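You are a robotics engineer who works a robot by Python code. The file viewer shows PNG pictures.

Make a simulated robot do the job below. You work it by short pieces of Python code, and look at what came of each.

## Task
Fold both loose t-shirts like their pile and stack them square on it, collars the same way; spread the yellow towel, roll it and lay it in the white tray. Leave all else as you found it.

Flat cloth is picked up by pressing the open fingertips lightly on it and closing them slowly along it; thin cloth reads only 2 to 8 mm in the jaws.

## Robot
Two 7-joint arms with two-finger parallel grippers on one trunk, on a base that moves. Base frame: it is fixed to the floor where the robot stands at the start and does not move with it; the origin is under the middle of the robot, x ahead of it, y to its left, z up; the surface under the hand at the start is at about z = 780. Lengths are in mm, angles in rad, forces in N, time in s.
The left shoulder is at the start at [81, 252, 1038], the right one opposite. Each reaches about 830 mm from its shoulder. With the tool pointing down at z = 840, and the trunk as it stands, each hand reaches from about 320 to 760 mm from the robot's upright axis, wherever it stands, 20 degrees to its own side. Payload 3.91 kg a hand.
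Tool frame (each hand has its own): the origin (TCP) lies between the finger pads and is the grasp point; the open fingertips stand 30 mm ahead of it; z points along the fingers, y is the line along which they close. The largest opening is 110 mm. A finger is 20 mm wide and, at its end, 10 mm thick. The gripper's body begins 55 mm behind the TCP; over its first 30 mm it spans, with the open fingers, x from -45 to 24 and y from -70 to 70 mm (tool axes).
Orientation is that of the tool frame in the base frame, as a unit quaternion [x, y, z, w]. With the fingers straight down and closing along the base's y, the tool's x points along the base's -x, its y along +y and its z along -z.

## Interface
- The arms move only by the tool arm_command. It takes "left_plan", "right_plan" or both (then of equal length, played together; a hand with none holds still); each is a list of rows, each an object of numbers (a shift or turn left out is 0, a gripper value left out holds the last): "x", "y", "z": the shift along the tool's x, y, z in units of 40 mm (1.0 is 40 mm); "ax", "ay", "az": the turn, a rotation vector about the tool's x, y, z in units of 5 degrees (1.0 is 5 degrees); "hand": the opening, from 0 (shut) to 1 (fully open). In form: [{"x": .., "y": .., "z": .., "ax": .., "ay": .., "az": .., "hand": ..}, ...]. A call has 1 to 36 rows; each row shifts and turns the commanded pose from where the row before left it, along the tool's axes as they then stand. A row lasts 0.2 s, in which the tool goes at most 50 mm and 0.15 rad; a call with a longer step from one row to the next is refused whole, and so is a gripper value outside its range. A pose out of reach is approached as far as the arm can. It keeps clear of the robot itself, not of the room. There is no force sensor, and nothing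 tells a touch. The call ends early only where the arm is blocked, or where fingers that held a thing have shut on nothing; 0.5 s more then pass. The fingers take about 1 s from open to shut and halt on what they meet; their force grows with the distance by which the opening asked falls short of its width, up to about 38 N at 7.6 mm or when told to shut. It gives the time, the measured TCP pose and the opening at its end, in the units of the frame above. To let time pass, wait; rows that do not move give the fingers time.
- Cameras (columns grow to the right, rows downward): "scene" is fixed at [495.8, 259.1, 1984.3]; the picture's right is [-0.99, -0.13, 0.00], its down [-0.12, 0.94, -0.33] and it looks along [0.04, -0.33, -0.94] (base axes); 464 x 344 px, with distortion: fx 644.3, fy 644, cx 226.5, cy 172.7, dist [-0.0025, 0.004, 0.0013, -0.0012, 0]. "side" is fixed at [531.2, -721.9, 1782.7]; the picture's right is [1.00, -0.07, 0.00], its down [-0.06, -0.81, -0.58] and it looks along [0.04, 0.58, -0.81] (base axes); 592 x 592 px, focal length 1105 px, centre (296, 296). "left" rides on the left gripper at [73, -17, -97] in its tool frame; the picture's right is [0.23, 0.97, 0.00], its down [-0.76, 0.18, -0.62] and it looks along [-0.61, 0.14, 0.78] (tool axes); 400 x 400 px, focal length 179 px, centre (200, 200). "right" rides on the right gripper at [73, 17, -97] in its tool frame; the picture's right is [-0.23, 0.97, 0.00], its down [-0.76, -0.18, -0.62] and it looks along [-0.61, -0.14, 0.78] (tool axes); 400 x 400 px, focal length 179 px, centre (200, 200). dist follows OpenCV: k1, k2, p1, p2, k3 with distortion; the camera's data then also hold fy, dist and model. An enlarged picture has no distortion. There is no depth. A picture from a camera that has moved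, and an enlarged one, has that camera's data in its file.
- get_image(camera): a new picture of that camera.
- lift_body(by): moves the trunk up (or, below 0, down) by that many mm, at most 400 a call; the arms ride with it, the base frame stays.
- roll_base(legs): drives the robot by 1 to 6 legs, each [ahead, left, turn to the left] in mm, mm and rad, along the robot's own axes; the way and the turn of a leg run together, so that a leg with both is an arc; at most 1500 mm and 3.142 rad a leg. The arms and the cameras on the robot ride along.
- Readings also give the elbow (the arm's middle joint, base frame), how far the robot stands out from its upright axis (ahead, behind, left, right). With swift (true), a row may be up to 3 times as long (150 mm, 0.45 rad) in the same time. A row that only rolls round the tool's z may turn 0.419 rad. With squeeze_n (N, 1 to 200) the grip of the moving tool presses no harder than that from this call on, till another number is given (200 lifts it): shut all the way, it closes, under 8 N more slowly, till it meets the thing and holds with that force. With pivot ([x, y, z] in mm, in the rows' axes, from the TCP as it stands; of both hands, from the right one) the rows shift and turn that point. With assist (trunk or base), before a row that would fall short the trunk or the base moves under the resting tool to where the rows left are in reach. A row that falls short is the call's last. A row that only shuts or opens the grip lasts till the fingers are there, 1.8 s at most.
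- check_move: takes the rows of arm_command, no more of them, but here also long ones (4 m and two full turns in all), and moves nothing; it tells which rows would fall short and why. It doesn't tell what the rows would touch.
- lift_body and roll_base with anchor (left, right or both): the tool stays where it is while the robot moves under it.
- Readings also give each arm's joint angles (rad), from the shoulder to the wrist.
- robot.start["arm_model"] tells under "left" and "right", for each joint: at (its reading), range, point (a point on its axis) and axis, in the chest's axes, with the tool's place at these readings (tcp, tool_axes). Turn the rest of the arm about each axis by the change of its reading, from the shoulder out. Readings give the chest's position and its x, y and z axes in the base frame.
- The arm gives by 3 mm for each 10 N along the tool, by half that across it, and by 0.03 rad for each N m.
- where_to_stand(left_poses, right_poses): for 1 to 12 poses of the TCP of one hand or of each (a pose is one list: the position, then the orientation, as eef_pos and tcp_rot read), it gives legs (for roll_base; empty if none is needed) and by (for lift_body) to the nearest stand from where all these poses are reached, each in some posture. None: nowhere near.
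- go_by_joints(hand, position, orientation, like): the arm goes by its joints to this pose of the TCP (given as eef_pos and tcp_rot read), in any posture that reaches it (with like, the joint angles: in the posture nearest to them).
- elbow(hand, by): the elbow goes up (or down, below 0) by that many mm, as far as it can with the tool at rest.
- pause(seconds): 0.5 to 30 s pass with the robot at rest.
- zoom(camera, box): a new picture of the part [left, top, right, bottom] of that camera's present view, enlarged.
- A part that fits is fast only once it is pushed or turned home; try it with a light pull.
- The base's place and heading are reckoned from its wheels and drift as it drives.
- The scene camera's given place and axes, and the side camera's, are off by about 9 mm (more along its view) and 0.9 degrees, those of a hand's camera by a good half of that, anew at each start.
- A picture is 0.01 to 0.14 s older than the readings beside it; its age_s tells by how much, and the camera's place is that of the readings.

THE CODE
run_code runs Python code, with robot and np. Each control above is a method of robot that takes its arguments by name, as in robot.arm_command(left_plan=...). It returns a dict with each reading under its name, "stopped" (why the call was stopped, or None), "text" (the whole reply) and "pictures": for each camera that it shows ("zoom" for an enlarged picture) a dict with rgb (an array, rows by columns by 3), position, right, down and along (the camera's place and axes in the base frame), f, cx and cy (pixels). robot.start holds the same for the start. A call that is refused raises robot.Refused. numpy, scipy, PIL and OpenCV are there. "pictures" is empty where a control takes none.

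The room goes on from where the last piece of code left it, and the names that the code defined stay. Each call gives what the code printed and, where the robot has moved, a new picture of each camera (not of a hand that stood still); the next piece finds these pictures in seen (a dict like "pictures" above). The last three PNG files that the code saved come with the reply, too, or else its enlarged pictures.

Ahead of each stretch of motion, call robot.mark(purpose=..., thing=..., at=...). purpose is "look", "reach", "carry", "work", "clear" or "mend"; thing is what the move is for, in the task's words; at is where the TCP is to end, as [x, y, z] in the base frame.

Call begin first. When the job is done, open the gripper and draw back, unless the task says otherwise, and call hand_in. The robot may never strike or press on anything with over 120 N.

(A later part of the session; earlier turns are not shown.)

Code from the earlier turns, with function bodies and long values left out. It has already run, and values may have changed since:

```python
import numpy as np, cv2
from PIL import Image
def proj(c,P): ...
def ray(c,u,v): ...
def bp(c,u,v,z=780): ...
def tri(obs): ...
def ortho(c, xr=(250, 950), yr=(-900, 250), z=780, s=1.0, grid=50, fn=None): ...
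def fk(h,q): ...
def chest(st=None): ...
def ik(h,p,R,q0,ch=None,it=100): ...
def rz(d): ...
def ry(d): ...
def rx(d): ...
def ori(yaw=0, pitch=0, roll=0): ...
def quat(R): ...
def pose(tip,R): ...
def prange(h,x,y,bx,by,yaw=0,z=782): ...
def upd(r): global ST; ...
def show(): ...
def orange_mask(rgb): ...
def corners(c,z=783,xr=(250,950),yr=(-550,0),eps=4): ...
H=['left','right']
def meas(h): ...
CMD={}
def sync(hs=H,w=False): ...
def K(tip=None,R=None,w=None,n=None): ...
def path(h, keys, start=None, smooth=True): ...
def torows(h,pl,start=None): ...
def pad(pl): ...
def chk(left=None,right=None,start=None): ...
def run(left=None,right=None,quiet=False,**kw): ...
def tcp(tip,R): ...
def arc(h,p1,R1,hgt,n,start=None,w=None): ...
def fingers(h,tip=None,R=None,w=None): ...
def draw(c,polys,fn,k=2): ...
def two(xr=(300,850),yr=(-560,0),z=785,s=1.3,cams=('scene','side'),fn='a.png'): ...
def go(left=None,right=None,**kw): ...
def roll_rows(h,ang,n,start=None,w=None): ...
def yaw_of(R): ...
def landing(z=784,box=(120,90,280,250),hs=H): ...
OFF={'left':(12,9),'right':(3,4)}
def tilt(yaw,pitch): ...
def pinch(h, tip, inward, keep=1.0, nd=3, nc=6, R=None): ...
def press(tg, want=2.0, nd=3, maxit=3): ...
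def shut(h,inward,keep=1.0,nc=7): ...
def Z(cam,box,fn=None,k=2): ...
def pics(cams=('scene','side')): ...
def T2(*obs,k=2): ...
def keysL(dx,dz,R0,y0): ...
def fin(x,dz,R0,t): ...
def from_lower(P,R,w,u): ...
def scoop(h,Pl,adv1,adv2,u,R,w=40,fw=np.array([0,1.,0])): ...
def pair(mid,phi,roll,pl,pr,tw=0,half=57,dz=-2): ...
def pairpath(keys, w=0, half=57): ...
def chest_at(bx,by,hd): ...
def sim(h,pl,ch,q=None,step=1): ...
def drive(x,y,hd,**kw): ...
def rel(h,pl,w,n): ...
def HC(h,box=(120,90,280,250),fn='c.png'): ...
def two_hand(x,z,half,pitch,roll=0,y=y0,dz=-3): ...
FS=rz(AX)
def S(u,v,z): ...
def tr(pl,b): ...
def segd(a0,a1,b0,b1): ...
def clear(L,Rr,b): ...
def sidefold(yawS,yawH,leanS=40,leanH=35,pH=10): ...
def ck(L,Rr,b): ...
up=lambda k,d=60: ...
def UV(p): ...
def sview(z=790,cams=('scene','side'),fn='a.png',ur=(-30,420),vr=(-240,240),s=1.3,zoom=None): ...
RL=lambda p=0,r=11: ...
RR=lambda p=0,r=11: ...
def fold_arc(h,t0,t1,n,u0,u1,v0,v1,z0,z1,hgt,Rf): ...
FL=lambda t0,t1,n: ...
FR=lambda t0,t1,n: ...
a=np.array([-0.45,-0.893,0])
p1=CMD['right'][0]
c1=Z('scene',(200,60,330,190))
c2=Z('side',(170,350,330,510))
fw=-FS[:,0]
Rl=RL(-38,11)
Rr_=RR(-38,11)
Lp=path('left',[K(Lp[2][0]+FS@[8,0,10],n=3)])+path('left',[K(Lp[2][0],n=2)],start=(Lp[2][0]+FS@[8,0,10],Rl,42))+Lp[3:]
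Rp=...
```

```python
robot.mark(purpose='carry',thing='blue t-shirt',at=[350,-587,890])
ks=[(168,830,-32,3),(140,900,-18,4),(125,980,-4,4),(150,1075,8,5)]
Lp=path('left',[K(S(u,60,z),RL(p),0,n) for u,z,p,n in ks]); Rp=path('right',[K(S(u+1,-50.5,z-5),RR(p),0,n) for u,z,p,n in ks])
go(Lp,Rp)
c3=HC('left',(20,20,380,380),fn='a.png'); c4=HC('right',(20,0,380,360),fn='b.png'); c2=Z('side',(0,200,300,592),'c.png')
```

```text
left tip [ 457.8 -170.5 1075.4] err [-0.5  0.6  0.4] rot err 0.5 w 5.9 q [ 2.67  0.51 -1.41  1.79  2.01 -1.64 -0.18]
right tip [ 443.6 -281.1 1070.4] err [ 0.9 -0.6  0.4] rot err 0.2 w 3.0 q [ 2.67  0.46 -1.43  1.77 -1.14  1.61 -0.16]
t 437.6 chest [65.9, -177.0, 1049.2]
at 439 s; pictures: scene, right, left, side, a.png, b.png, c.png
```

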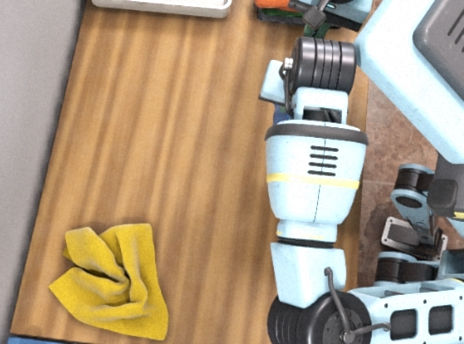

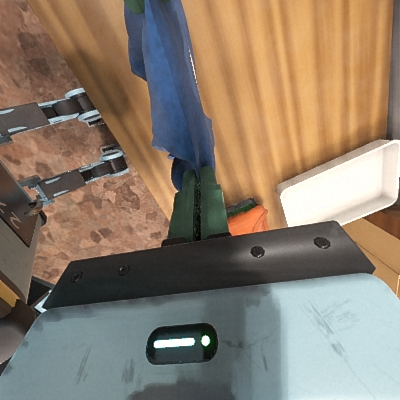

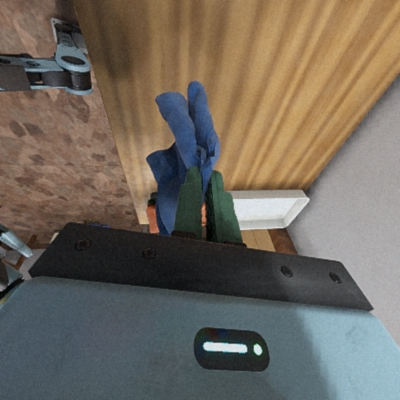

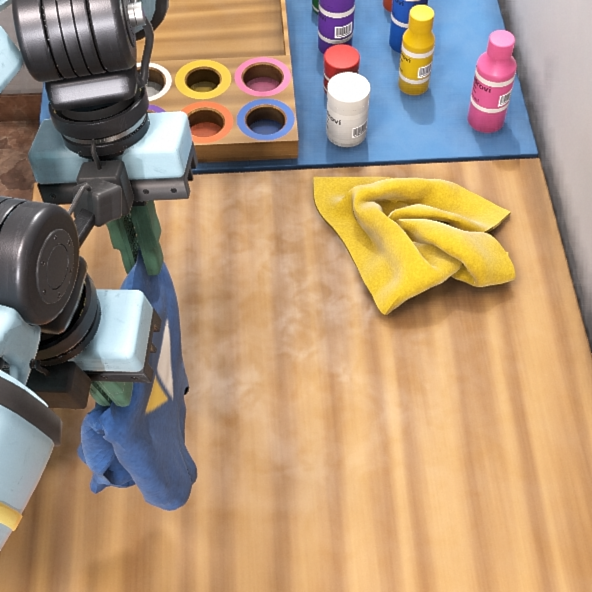

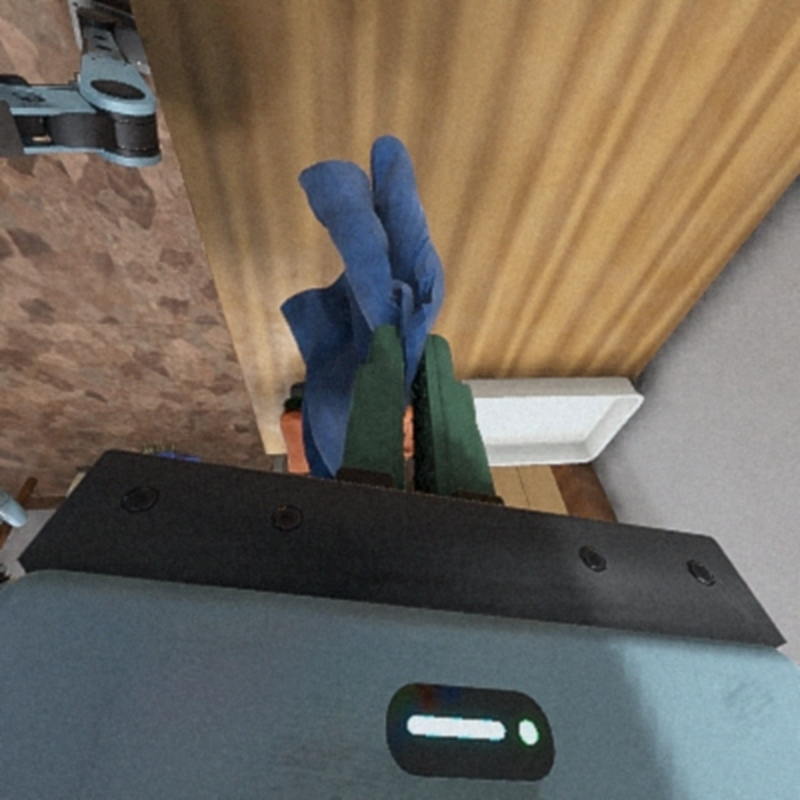

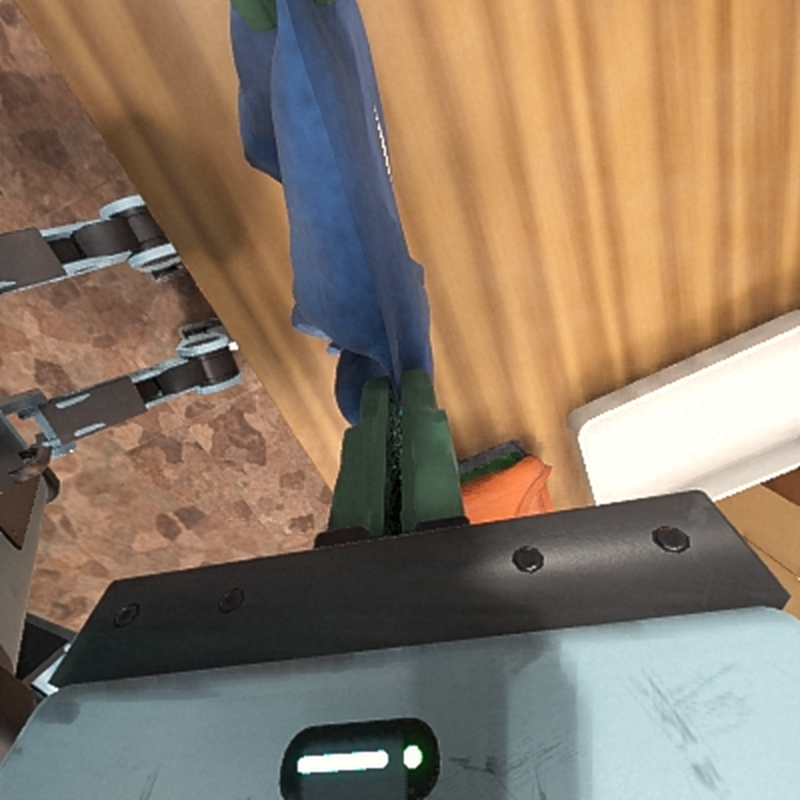

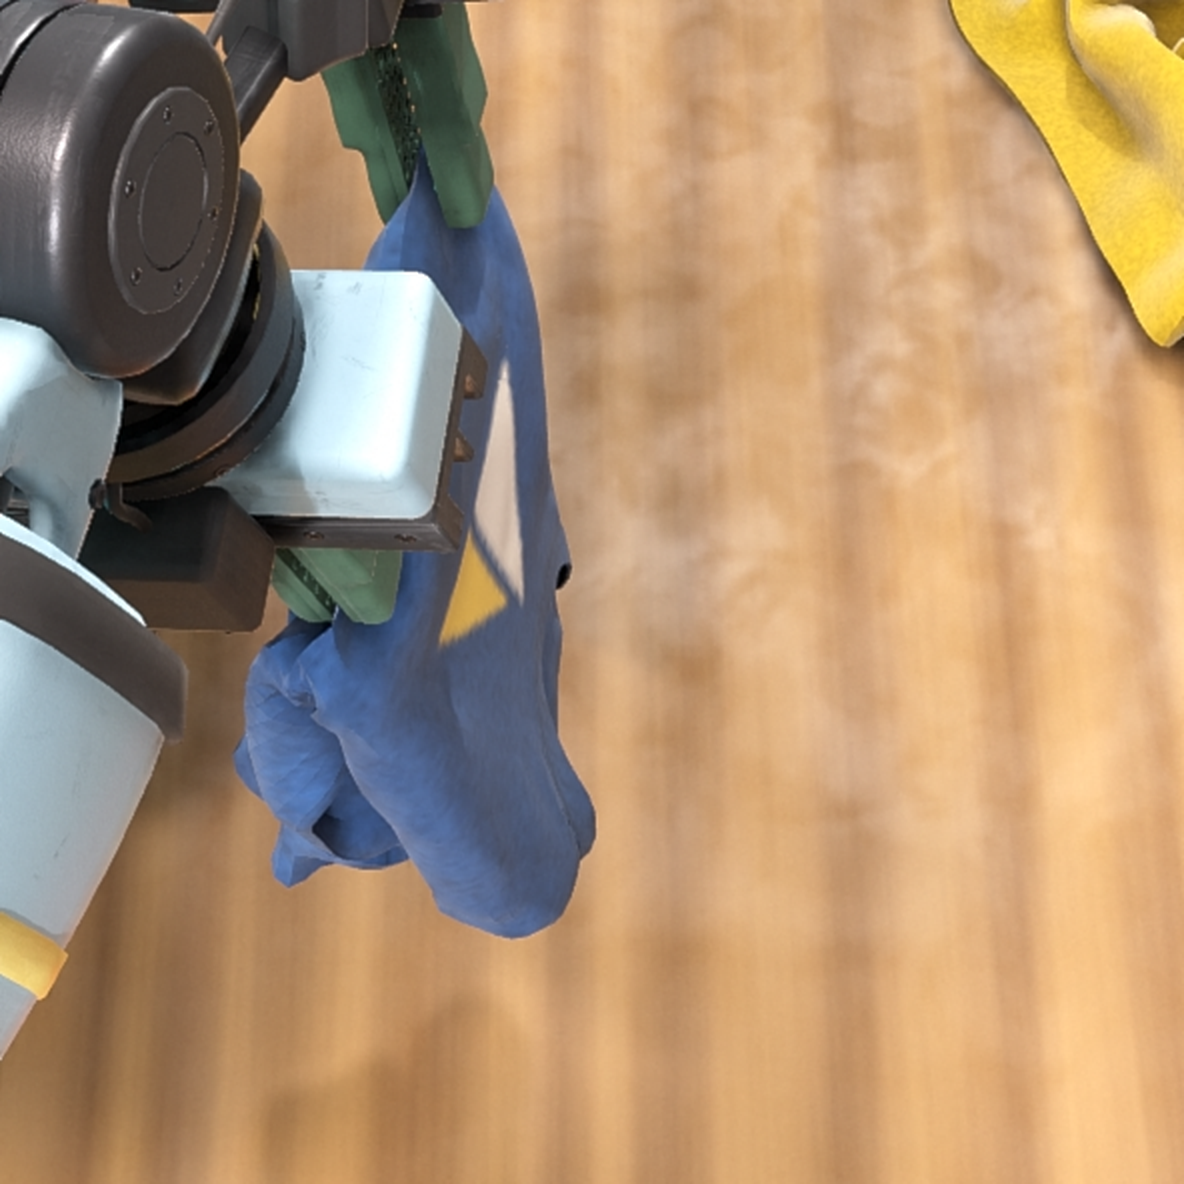

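```python
drive(-75,-582,0)
P=pics(('scene','left','right'))
for h in H:
    P[h]=dict(P[h]); P[h]['cx']+=OFF[h][0]*0.4; P[h]['cy']+=OFF[h][1]*0.4
Image.fromarray(P['left']['rgb']).resize((800,800),Image.LANCZOS).save('a.png'); Image.fromarray(P['right']['rgb']).resize((800,800),Image.LANCZOS).save('b.png')
c1=Z('scene',(230,0,380,60),'c.png')
```

```text
left tip [ 374.7 -508.6 1075.2] z [ 0.14 -0.18 -0.97] y [0.99 0.02 0.13] w 5.9 q [ 2.67  0.51 -1.41  1.79  2.01 -1.64 -0.18]
right tip [ 376.4 -620.  1069.9] z [ 0.14  0.18 -0.97] y [ 0.99 -0.03  0.14] w 3.0 q [ 2.67  0.46 -1.43  1.77 -1.14  1.61 -0.16]
t 443.7 base [-75.8, -574.3, -0.007] chest [-12.4, -572.5, 1049.4] stopped None
at 445 s; pictures: scene, right, left, side, a.png, b.png, c.png
```

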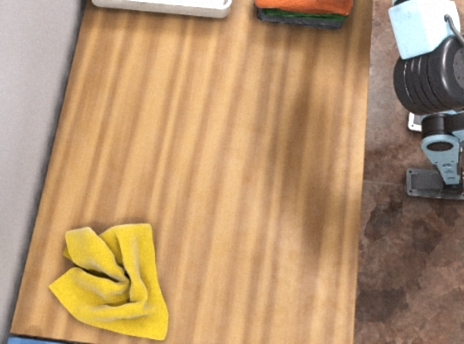

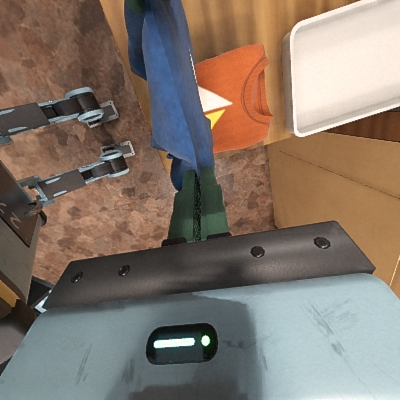

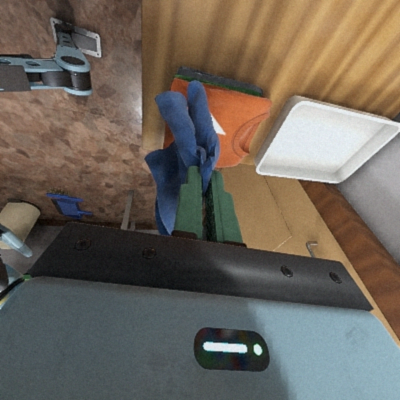

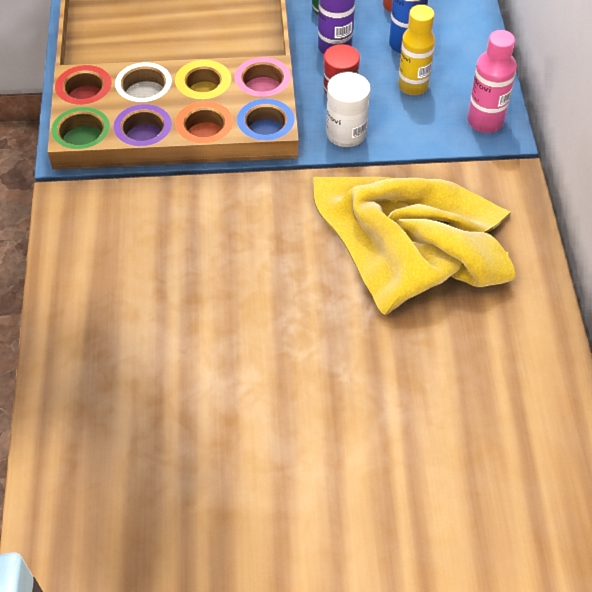

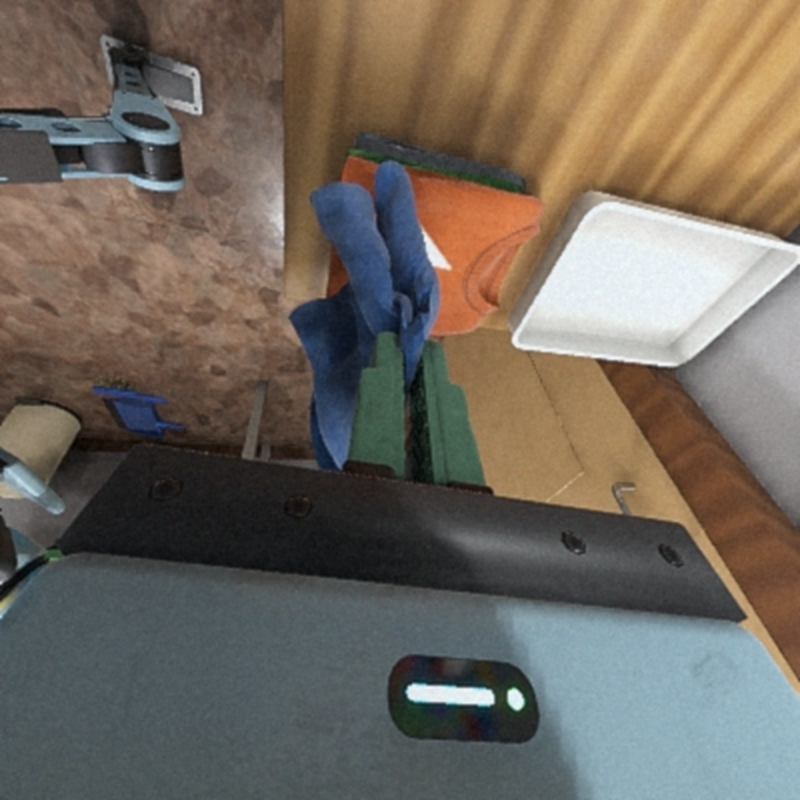

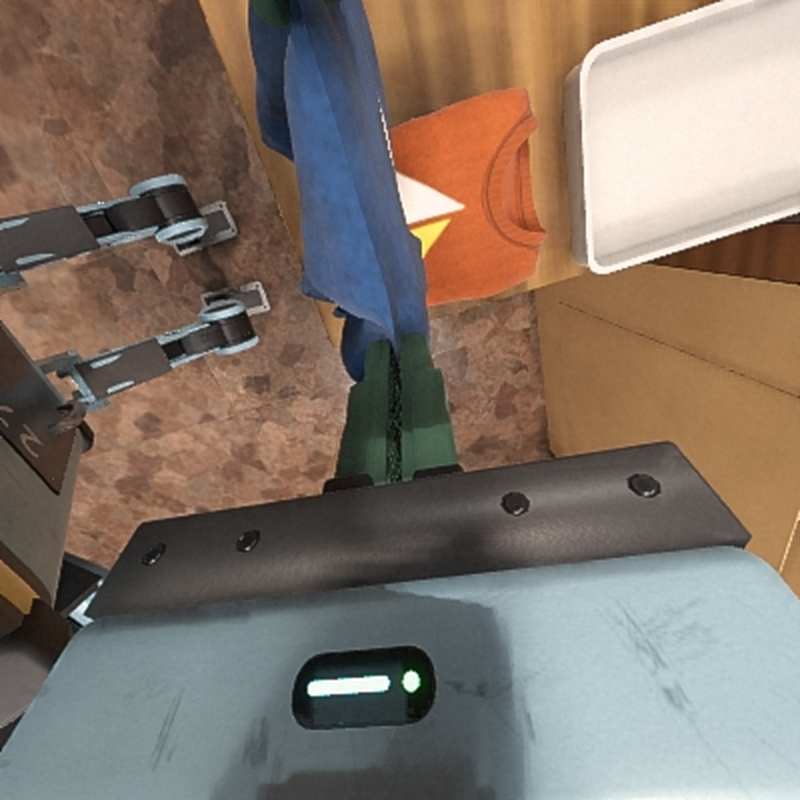

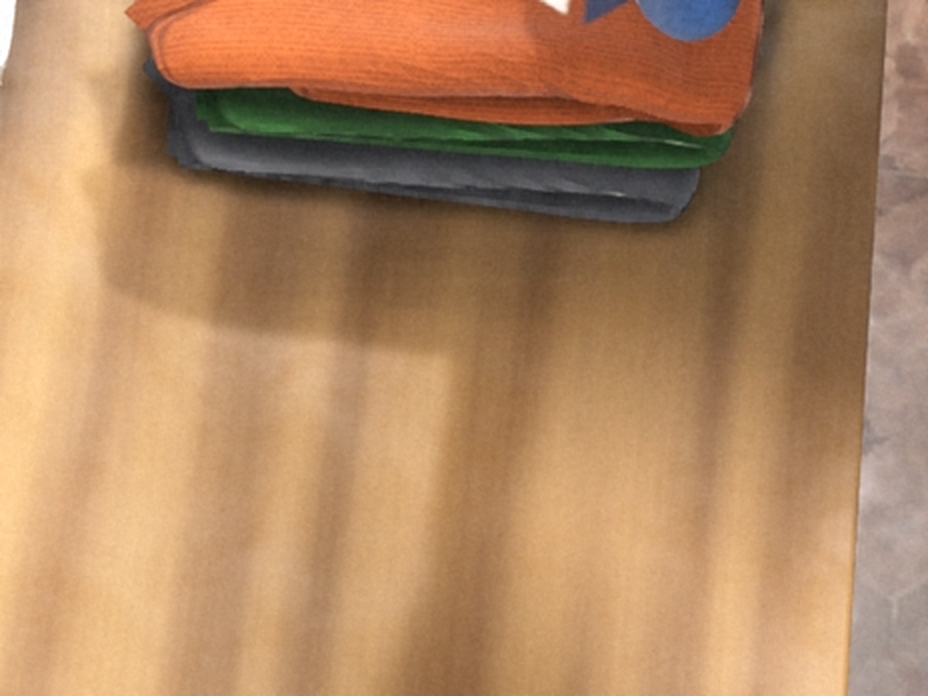

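```python
cl=HC('left',(130,40,330,240),fn='b.png'); cr=HC('right',(150,10,330,190),fn='c.png')
ims=[ortho(c,(300,620),(-720,-450),840,2.2) for c in (cl,cr)]
W=Image.new('RGB',(ims[0].width*2,ims[0].height)); [W.paste(im,(i*im.width,0)) for i,im in enumerate(ims)]; W.save('a.png')
```

```text
at 445 s; pictures: b.png, c.png, a.png
```

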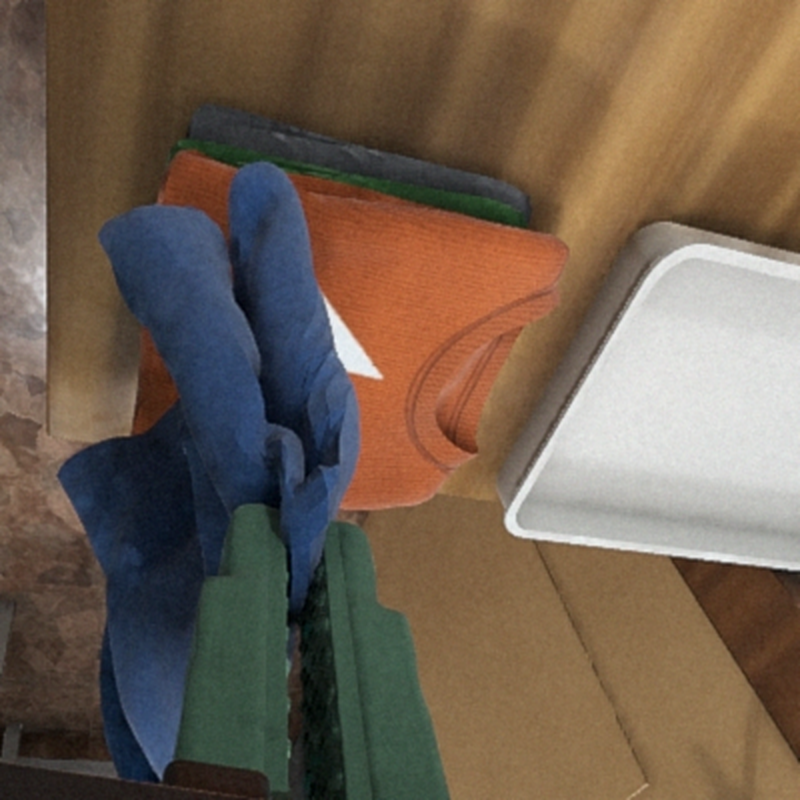

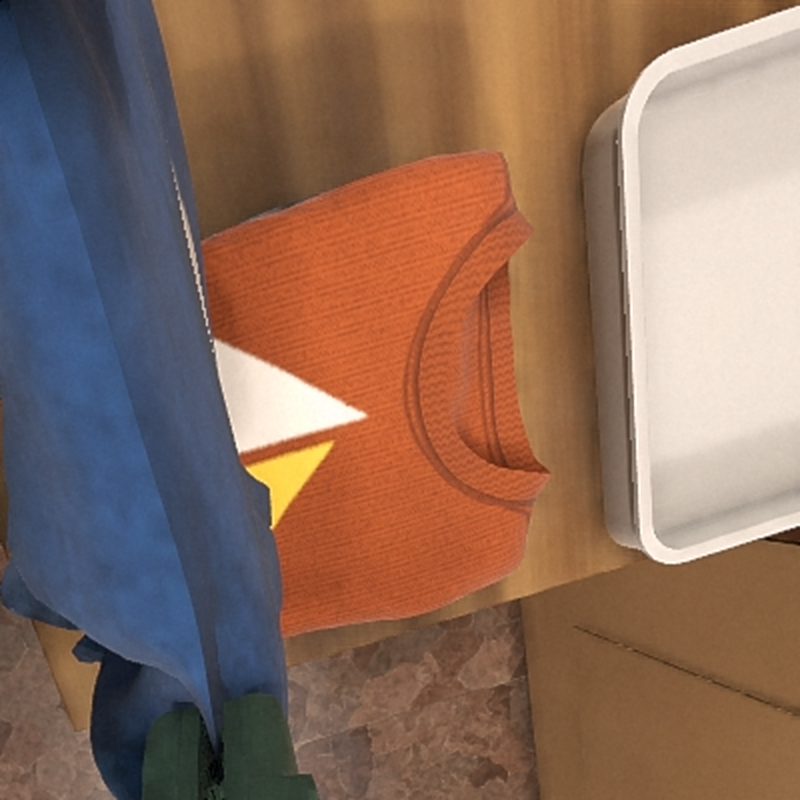

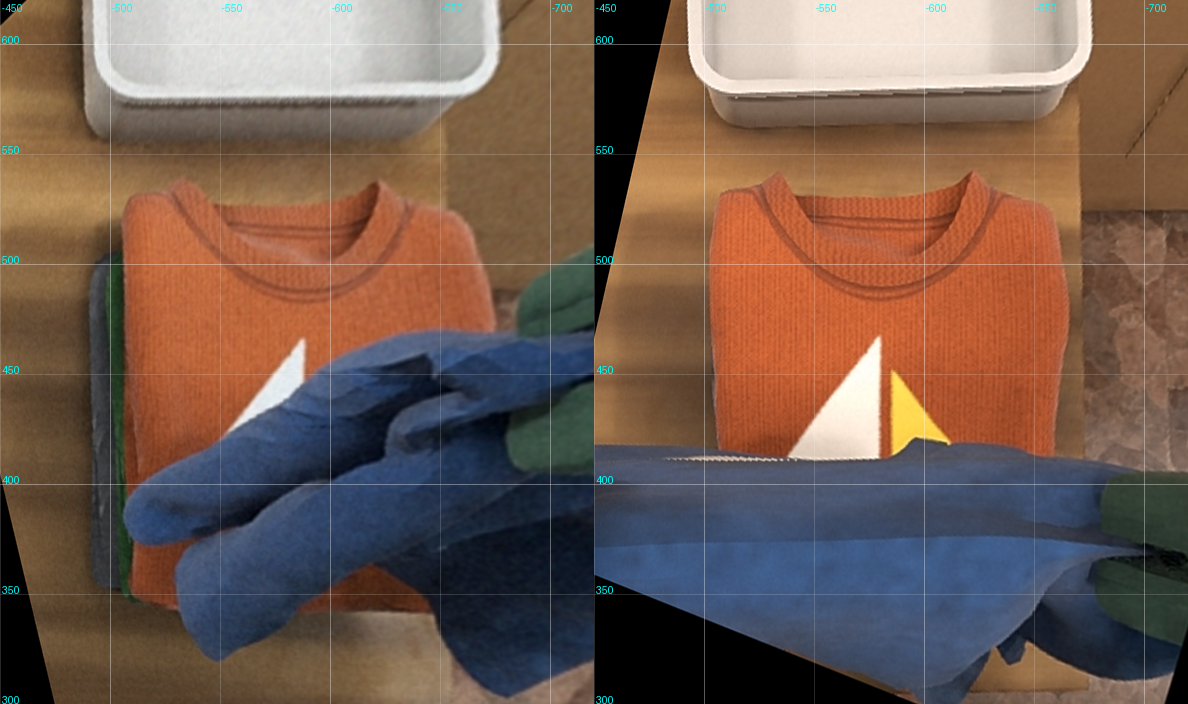

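```python
print('grey corner',T2((c1,(680,218)),(cl,(205,105))), 'orange fold corner',T2((c1,(722,132)),(cl,(185,151))),'orange shoulder',T2((c1,(165,80)),(cl,(565,245))))
print('blue left shoulder',T2((c1,(690,40)),(cl,(262,162))))
for z in (780,):
    print(np.round(bp(c1,680/2,220/2,z)),np.round(bp(cl,205/2,104/2,z)))
```

```text
grey corner (array([ 355., -499.,  803.]), np.float64(4.3)) orange fold corner (array([ 348., -506.,  846.]), np.float64(3.6)) orange shoulder (array([ 531., -509.,  833.]), np.float64(0.3))
blue left shoulder (array([ 370., -481.,  930.]), np.float64(2.1))
[ 349. -511.  780.] [ 360. -506.  780.]
at 445 s; pictures: none, as the robot has not moved
```

```python
YM=-584
def ph(x,z,p,y=None,half=55.5):
    y=YM if y is None else y
    return (np.array([x,y+half,z]),rx(-11)@tilt(-90,p)),(np.array([x+1,y-half,z-5]),rx(11)@tilt(-90,p))
def pp(ks):
    t=[ph(*k[:3]) for k in ks]
    return path('left',[K(a[0][0],a[0][1],k[3],k[4]) for a,k in zip(t,ks)]),path('right',[K(a[1][0],a[1][1],k[3],k[4]) for a,k in zip(t,ks)])
La,Ra=pp([(535,1052,32,0,9)])
full=pp([(535,1052,32,0,5),(520,1015,34,0,2),(465,965,36,0,3),(420,920,36,0,3),(382,888,35,0,3),(354,868,33,0,3),(338,895,28,20,3),(380,990,15,20,3)])
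chk(*full)
go(La,Ra)
cl=HC('left',(20,20,340,340),fn='b.png'); cr=HC('right',(20,0,340,320),fn='c.png'); c1=Z('scene',(200,0,380,60),'a.png')
```

```text
check: every row is in reach
left tip [ 535.3 -528.9 1052. ] err [ 0.3 -0.4  0. ] rot err 0.1 w 5.9 q [ 2.6   0.4  -1.56  1.6   1.51 -1.38 -0.28]
right tip [ 536.1 -639.6 1046.7] err [ 0.1 -0.1 -0.3] rot err 0.2 w 2.6 q [ 2.59  0.46 -1.57  1.63 -1.63  1.36 -0.3 ]
t 446.9 chest [-12.5, -572.9, 1049.7]
at 449 s; pictures: scene, right, left, side, b.png, c.png, a.png
```

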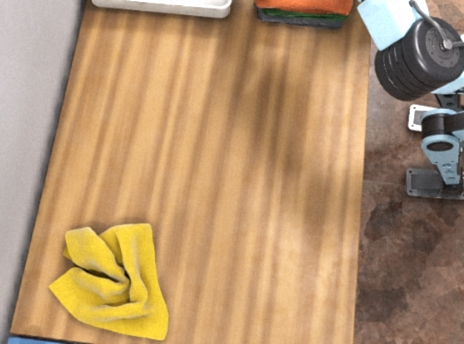

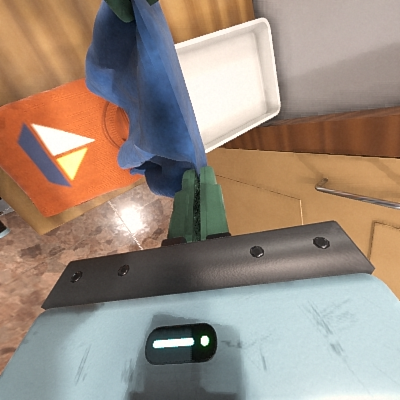

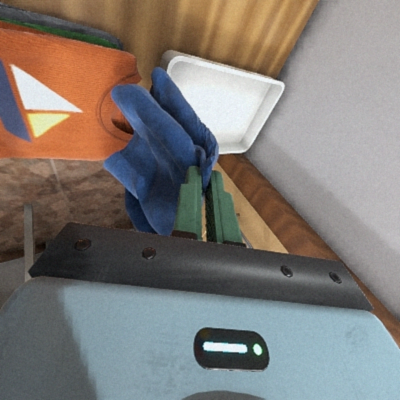

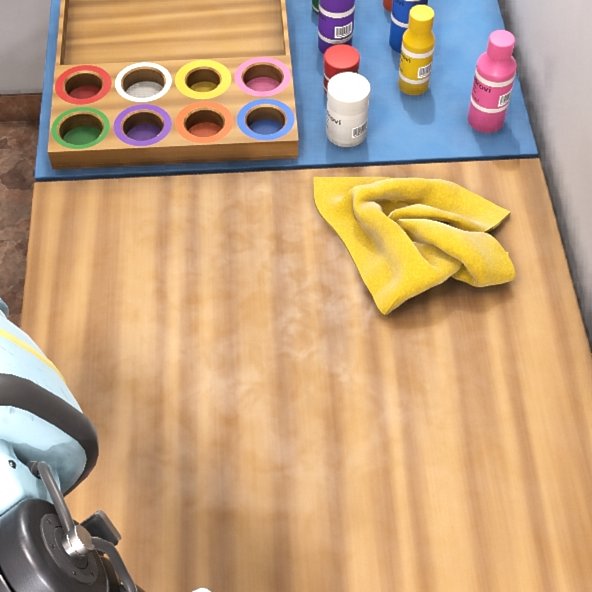

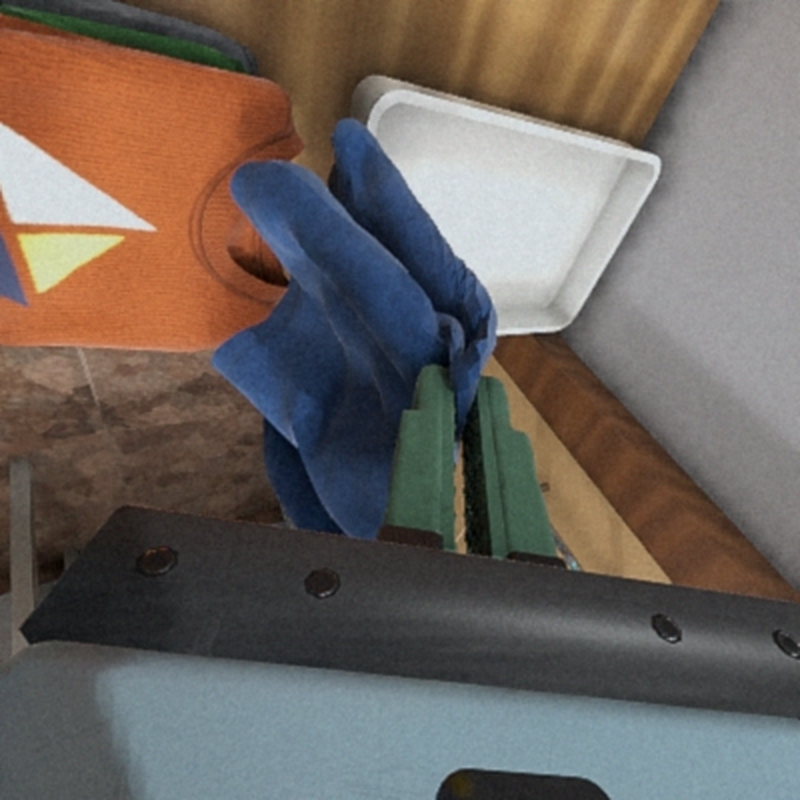

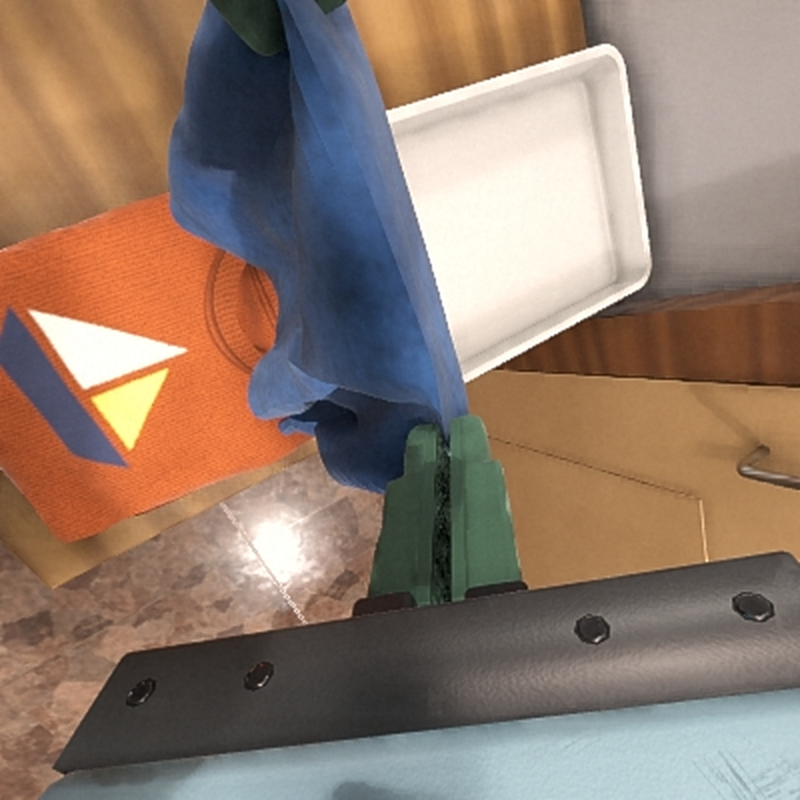

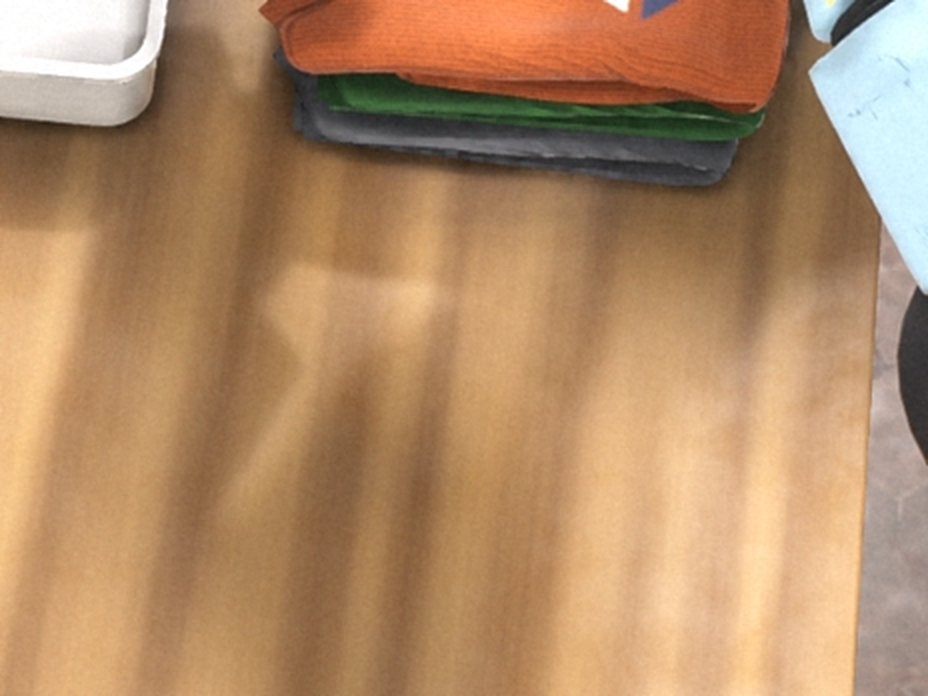

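```python
print('hem left',T2((cl,(233,180)),(cr,(174,205))),'hem right',T2((cl,(213,355)),(cr,(252,408))),'hem mid',T2((cl,(288,288)),(cr,(278,320))))
print('collar half left shoulder',[np.round(bp(cl,340/2,122/2,z)) for z in (880,895,910)])
print('orange',T2((cl,(157,230)),(cr,(187,350))),T2((cl,(25,305)),(cr,(127,466))))
```

```text
hem left (array([ 500., -529.,  910.]), np.float64(1.6)) hem right (array([ 486., -621.,  913.]), np.float64(1.4)) hem mid (array([ 524., -586.,  903.]), np.float64(2.5))
collar half left shoulder [array([ 554., -508.,  880.]), array([ 548., -504.,  895.]), array([ 542., -500.,  910.])]
orange (array([ 472., -584.,  853.]), np.float64(0.8)) (array([ 407., -630.,  854.]), np.float64(2.3))
at 449 s; pictures: none, as the robot has not moved
```

```python
robot.mark(purpose='carry',thing='blue t-shirt',at=[340,-584,895])
La,Ra=pp([(549,1015,36,0,3),(545,986,38,0,3),(482,984,38,0,5),(440,960,38,0,3),(400,922,37,0,4),(372,890,35,0,3)])
go(La,Ra)
cl=HC('left',(40,0,400,360),fn='b.png'); cr=HC('right',(60,0,400,340),fn='c.png'); c1=Z('scene',(220,0,380,50),'a.png')
```

```text
left tip [ 371.6 -528.7  889.5] err [-0.4 -0.2 -0.5] rot err 0.2 w 5.9 q [ 2.46  0.48 -1.74  2.37  1.09 -1.42  0.47]
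right tip [ 372.3 -640.   884.7] err [-0.7 -0.5 -0.3] rot err 0.0 w 2.6 q [ 2.44  0.55 -1.74  2.41 -2.07  1.41  0.42]
t 454.3 chest [-12.4, -573.0, 1048.7]
at 457 s; pictures: scene, right, left, side, b.png, c.png, a.png
```

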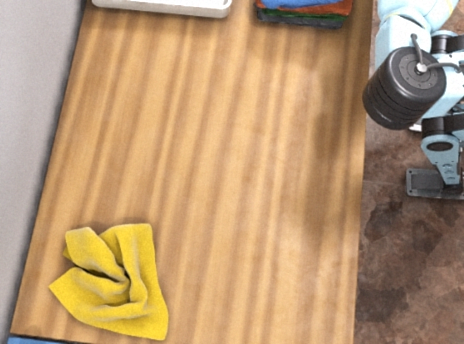

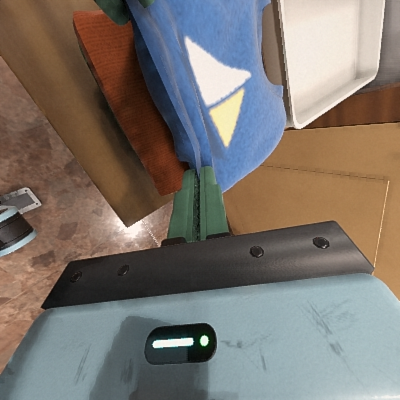

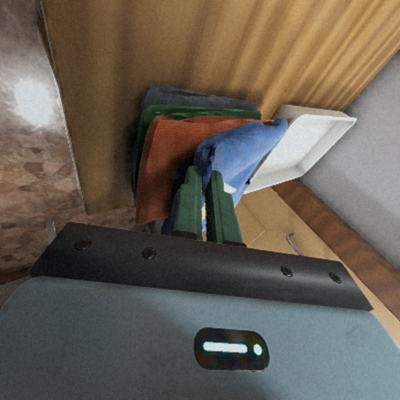

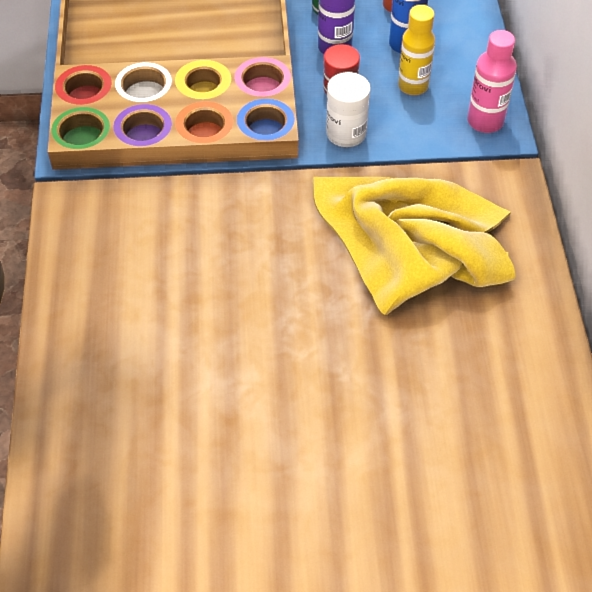

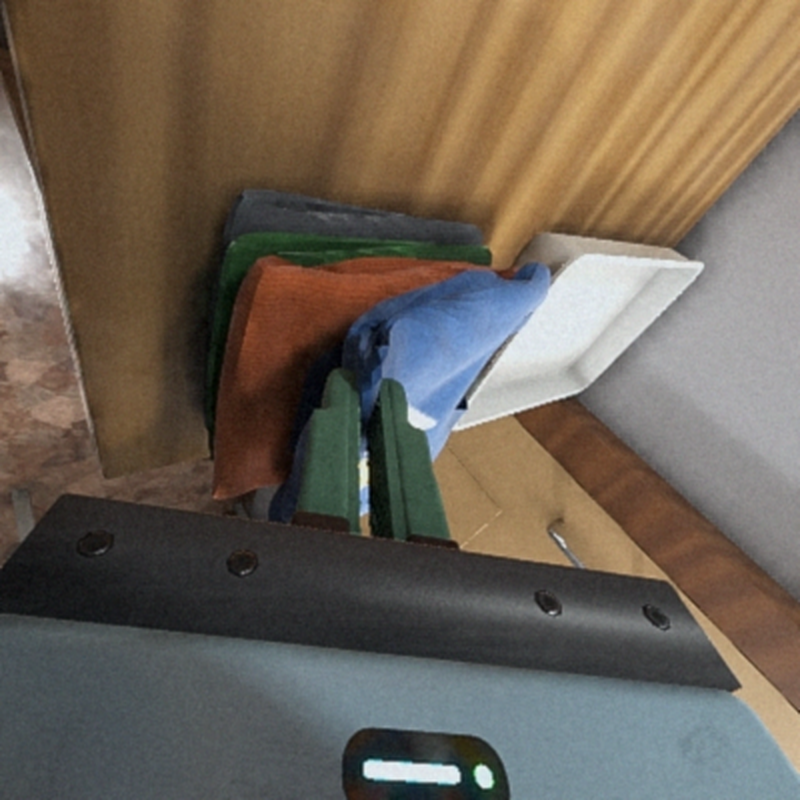

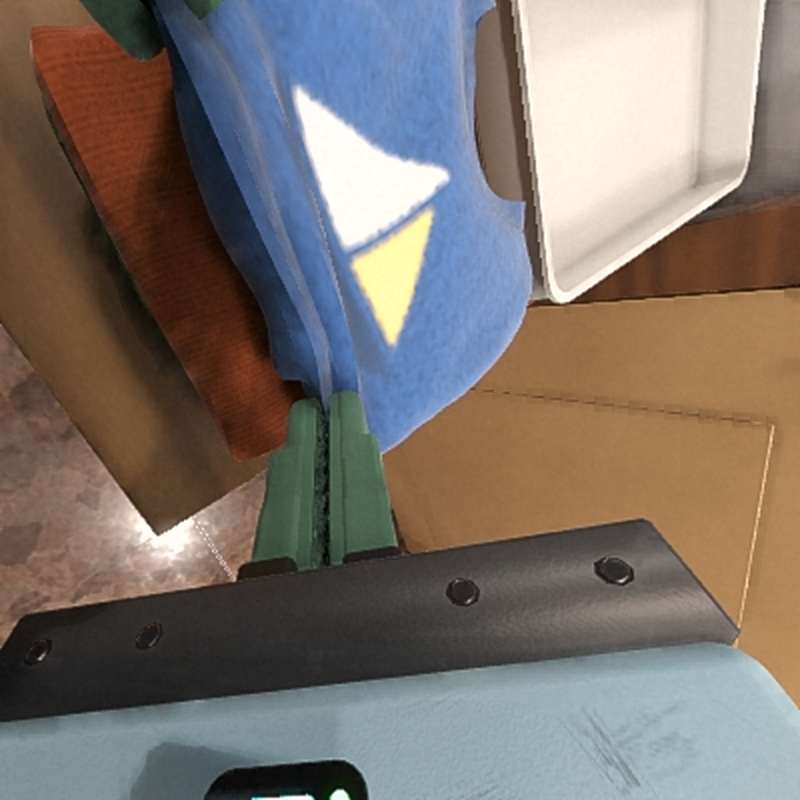

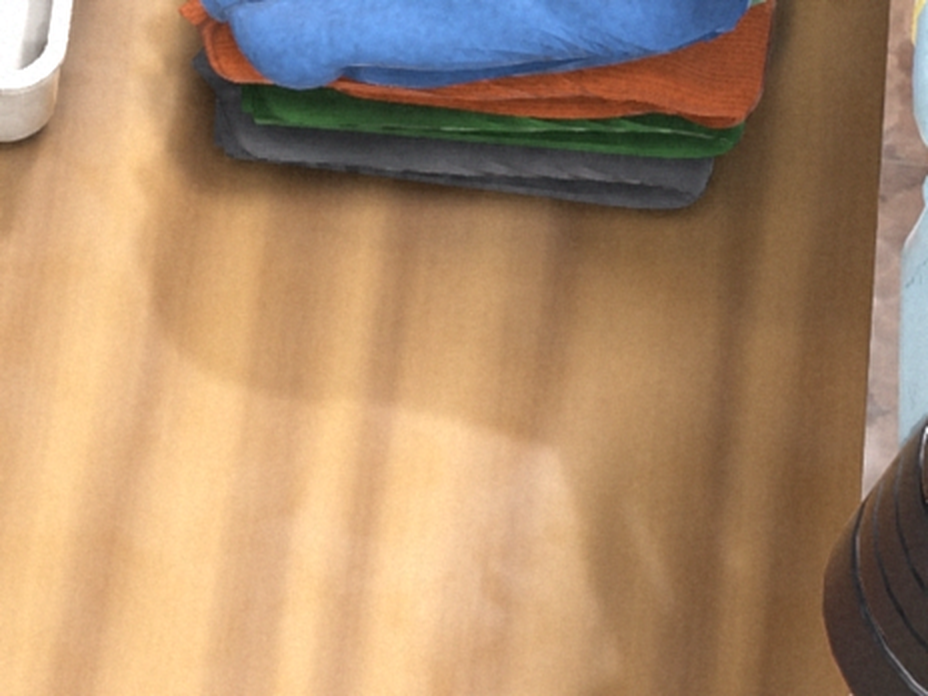

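```python
print('sail tip',T2((cl,(432,425)),(cr,(449,174))))
print('left shoulder',T2((c1,(300,88)),(cl,(535,265))))
for z in (855,870,885): print(z,'collar R',np.round(bp(cr,524/2,201/2,z)),'collar L',np.round(bp(cr,493/2,10/2,z)),'right side',np.round(bp(cr,500/2,355/2,z)),np.round(bp(cr,420/2,430/2,z)))
print('orange fold corners',[np.round(bp(cr,u/2,v/2,842)) for u,v in ((35,28),(238,460),(125,255))],T2((cl,(262,258)),(cr,(35,28))),T2((cl,(215,498)),(cr,(238,460))))
```

```text
sail tip (array([ 458., -583.,  874.]), np.float64(0.2))
left shoulder (array([ 499., -495.,  850.]), np.float64(1.2))
855 collar R [ 523. -604.  855.] collar L [ 517. -534.  855.] right side [ 491. -670.  855.] [ 429. -682.  855.]
870 collar R [ 503. -603.  870.] collar L [ 497. -539.  870.] right side [ 474. -662.  870.] [ 418. -673.  870.]
885 collar R [ 483. -602.  885.] collar L [ 478. -544.  885.] right side [ 457. -654.  885.] [ 406. -664.  885.]
orange fold corners [array([ 348., -514.,  842.]), array([ 343., -654.,  842.]), array([ 341., -571.,  842.])] (array([ 352., -509.,  832.]), np.float64(1.7)) (array([ 344., -654.,  841.]), np.float64(0.0))
at 457 s; pictures: none, as the robot has not moved
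```

```python
La,Ra=pp([(365,873,35,0,2),(364,872,35,22,3)])
go(La,Ra,quiet=True)
robot.mark(purpose='clear',thing='blue t-shirt',at=[400,-584,1030])
La,Ra=pp([(345,898,31,22,3),(350,945,22,24,3),(410,1010,8,30,4)])
go(La,Ra)
cl=HC('left',(100,0,380,280),fn='b.png'); cr=HC('right',(60,0,340,280),fn='c.png'); c1=Z('scene',(220,0,380,50),'a.png')
```

```text
left tip [ 409.7 -528.9 1010.3] err [-0.3 -0.4  0.3] rot err 0.1 w 30.0 q [ 2.53  0.47 -1.46  1.78  1.86 -1.55 -0.19]
right tip [ 410.9 -640.1 1004.8] err [-0.1 -0.6 -0.2] rot err 0.2 w 28.5 q [ 2.54  0.53 -1.5   1.81 -1.26  1.52 -0.23]
t 461.1 chest [-12.5, -573.0, 1049.0]
at 461 s; pictures: scene, right, left, side, b.png, c.png, a.png
```

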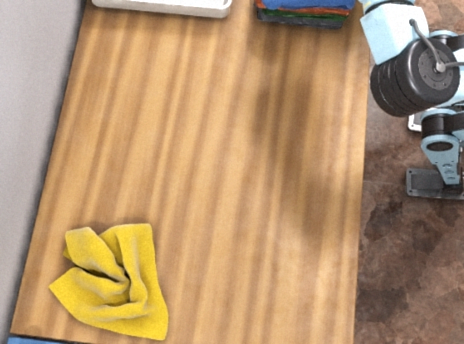

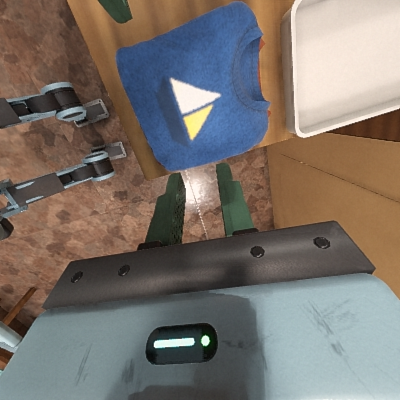

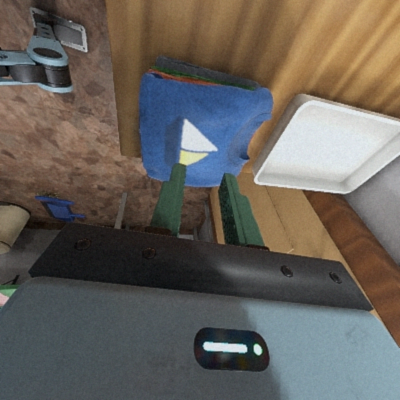

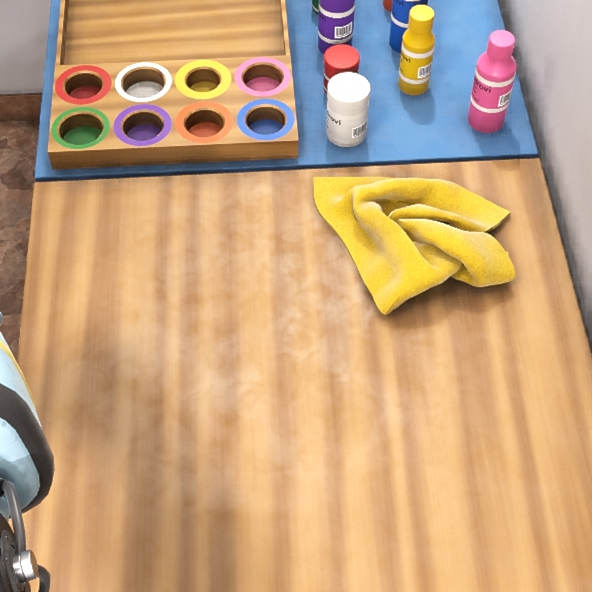

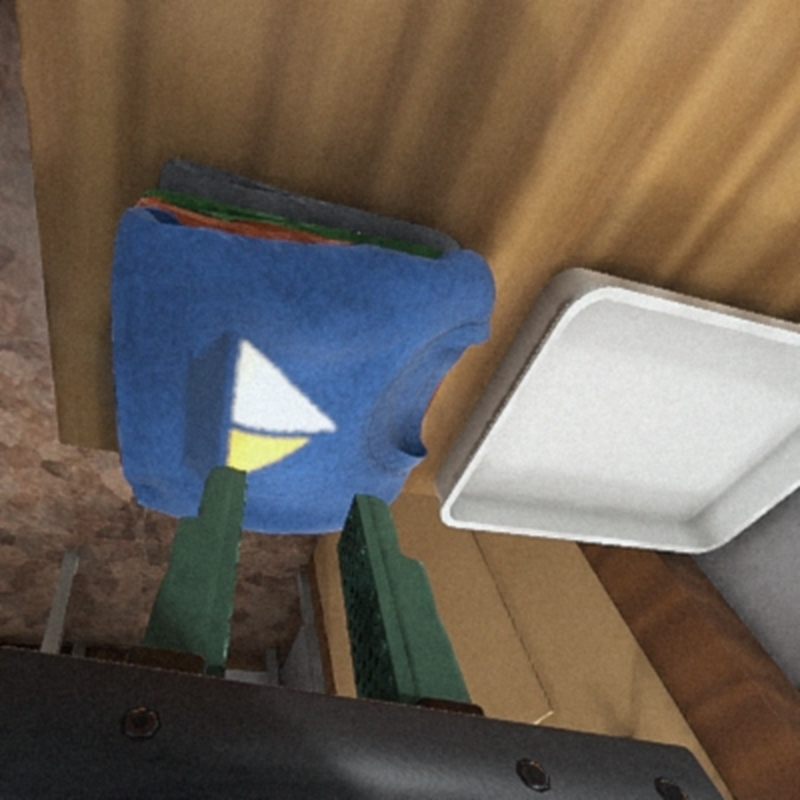

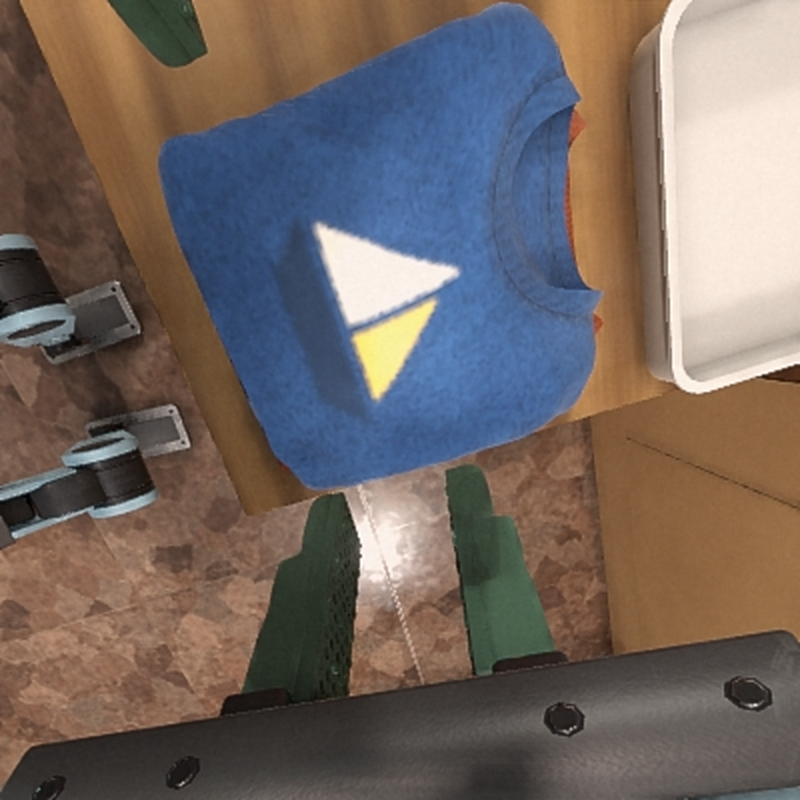

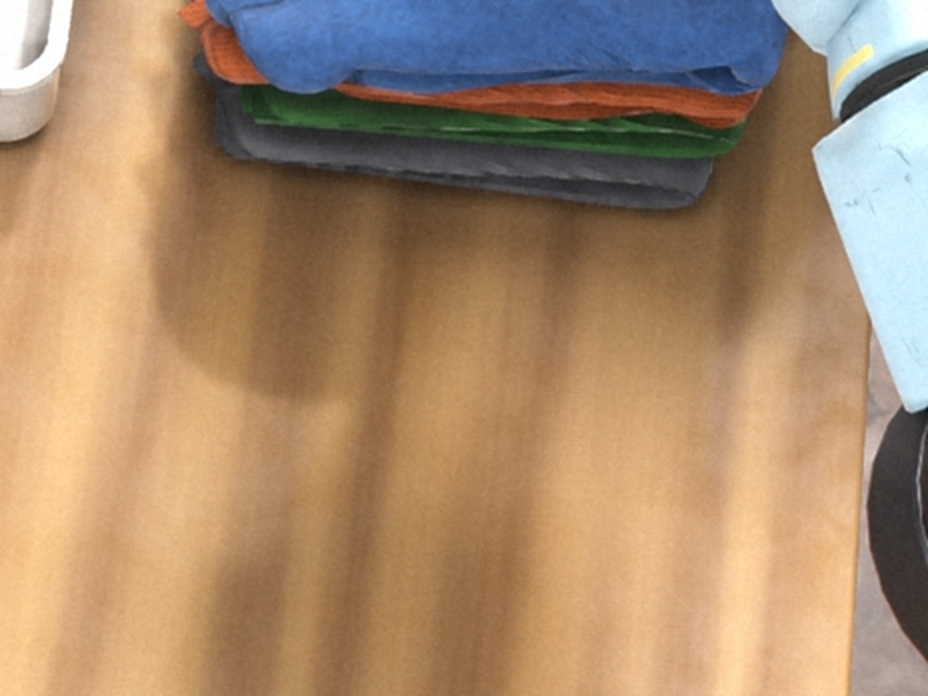

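```python
for nm,a_,b_ in [('sail tip',(337,430),(460,271)),('white left',(242,340),(316,222)),('collar R',(427,453),(602,293)),('collar L',(488,340),(580,99)),('fold corner R',(137,502),(310,487)),('fold corner L',(125,210),(165,145))]:
    print(nm,T2((cl,a_),(cr,b_)))
ims=[ortho(c,(300,620),(-720,-450),858,2.0) for c in (cl,cr)]
W=Image.new('RGB',(ims[0].width*2,ims[0].height)); [W.paste(im,(i*im.width,0)) for i,im in enumerate(ims)]; W.save('a.png')
t1=Z('scene',(35,205,185,344),'b.png'); t2=Z('side',(300,130,530,360),'c.png')
```

```text
sail tip (array([ 462., -583.,  880.]), np.float64(0.7))
white left (array([ 404., -548.,  871.]), np.float64(1.5))
collar R (array([ 540., -610.,  845.]), np.float64(1.0))
collar L (array([ 534., -529.,  853.]), np.float64(0.1))
fold corner R (array([ 360., -662.,  870.]), np.float64(3.7))
fold corner L (array([ 350., -507.,  868.]), np.float64(2.8))
at 461 s; pictures: a.png, b.png, c.png
```

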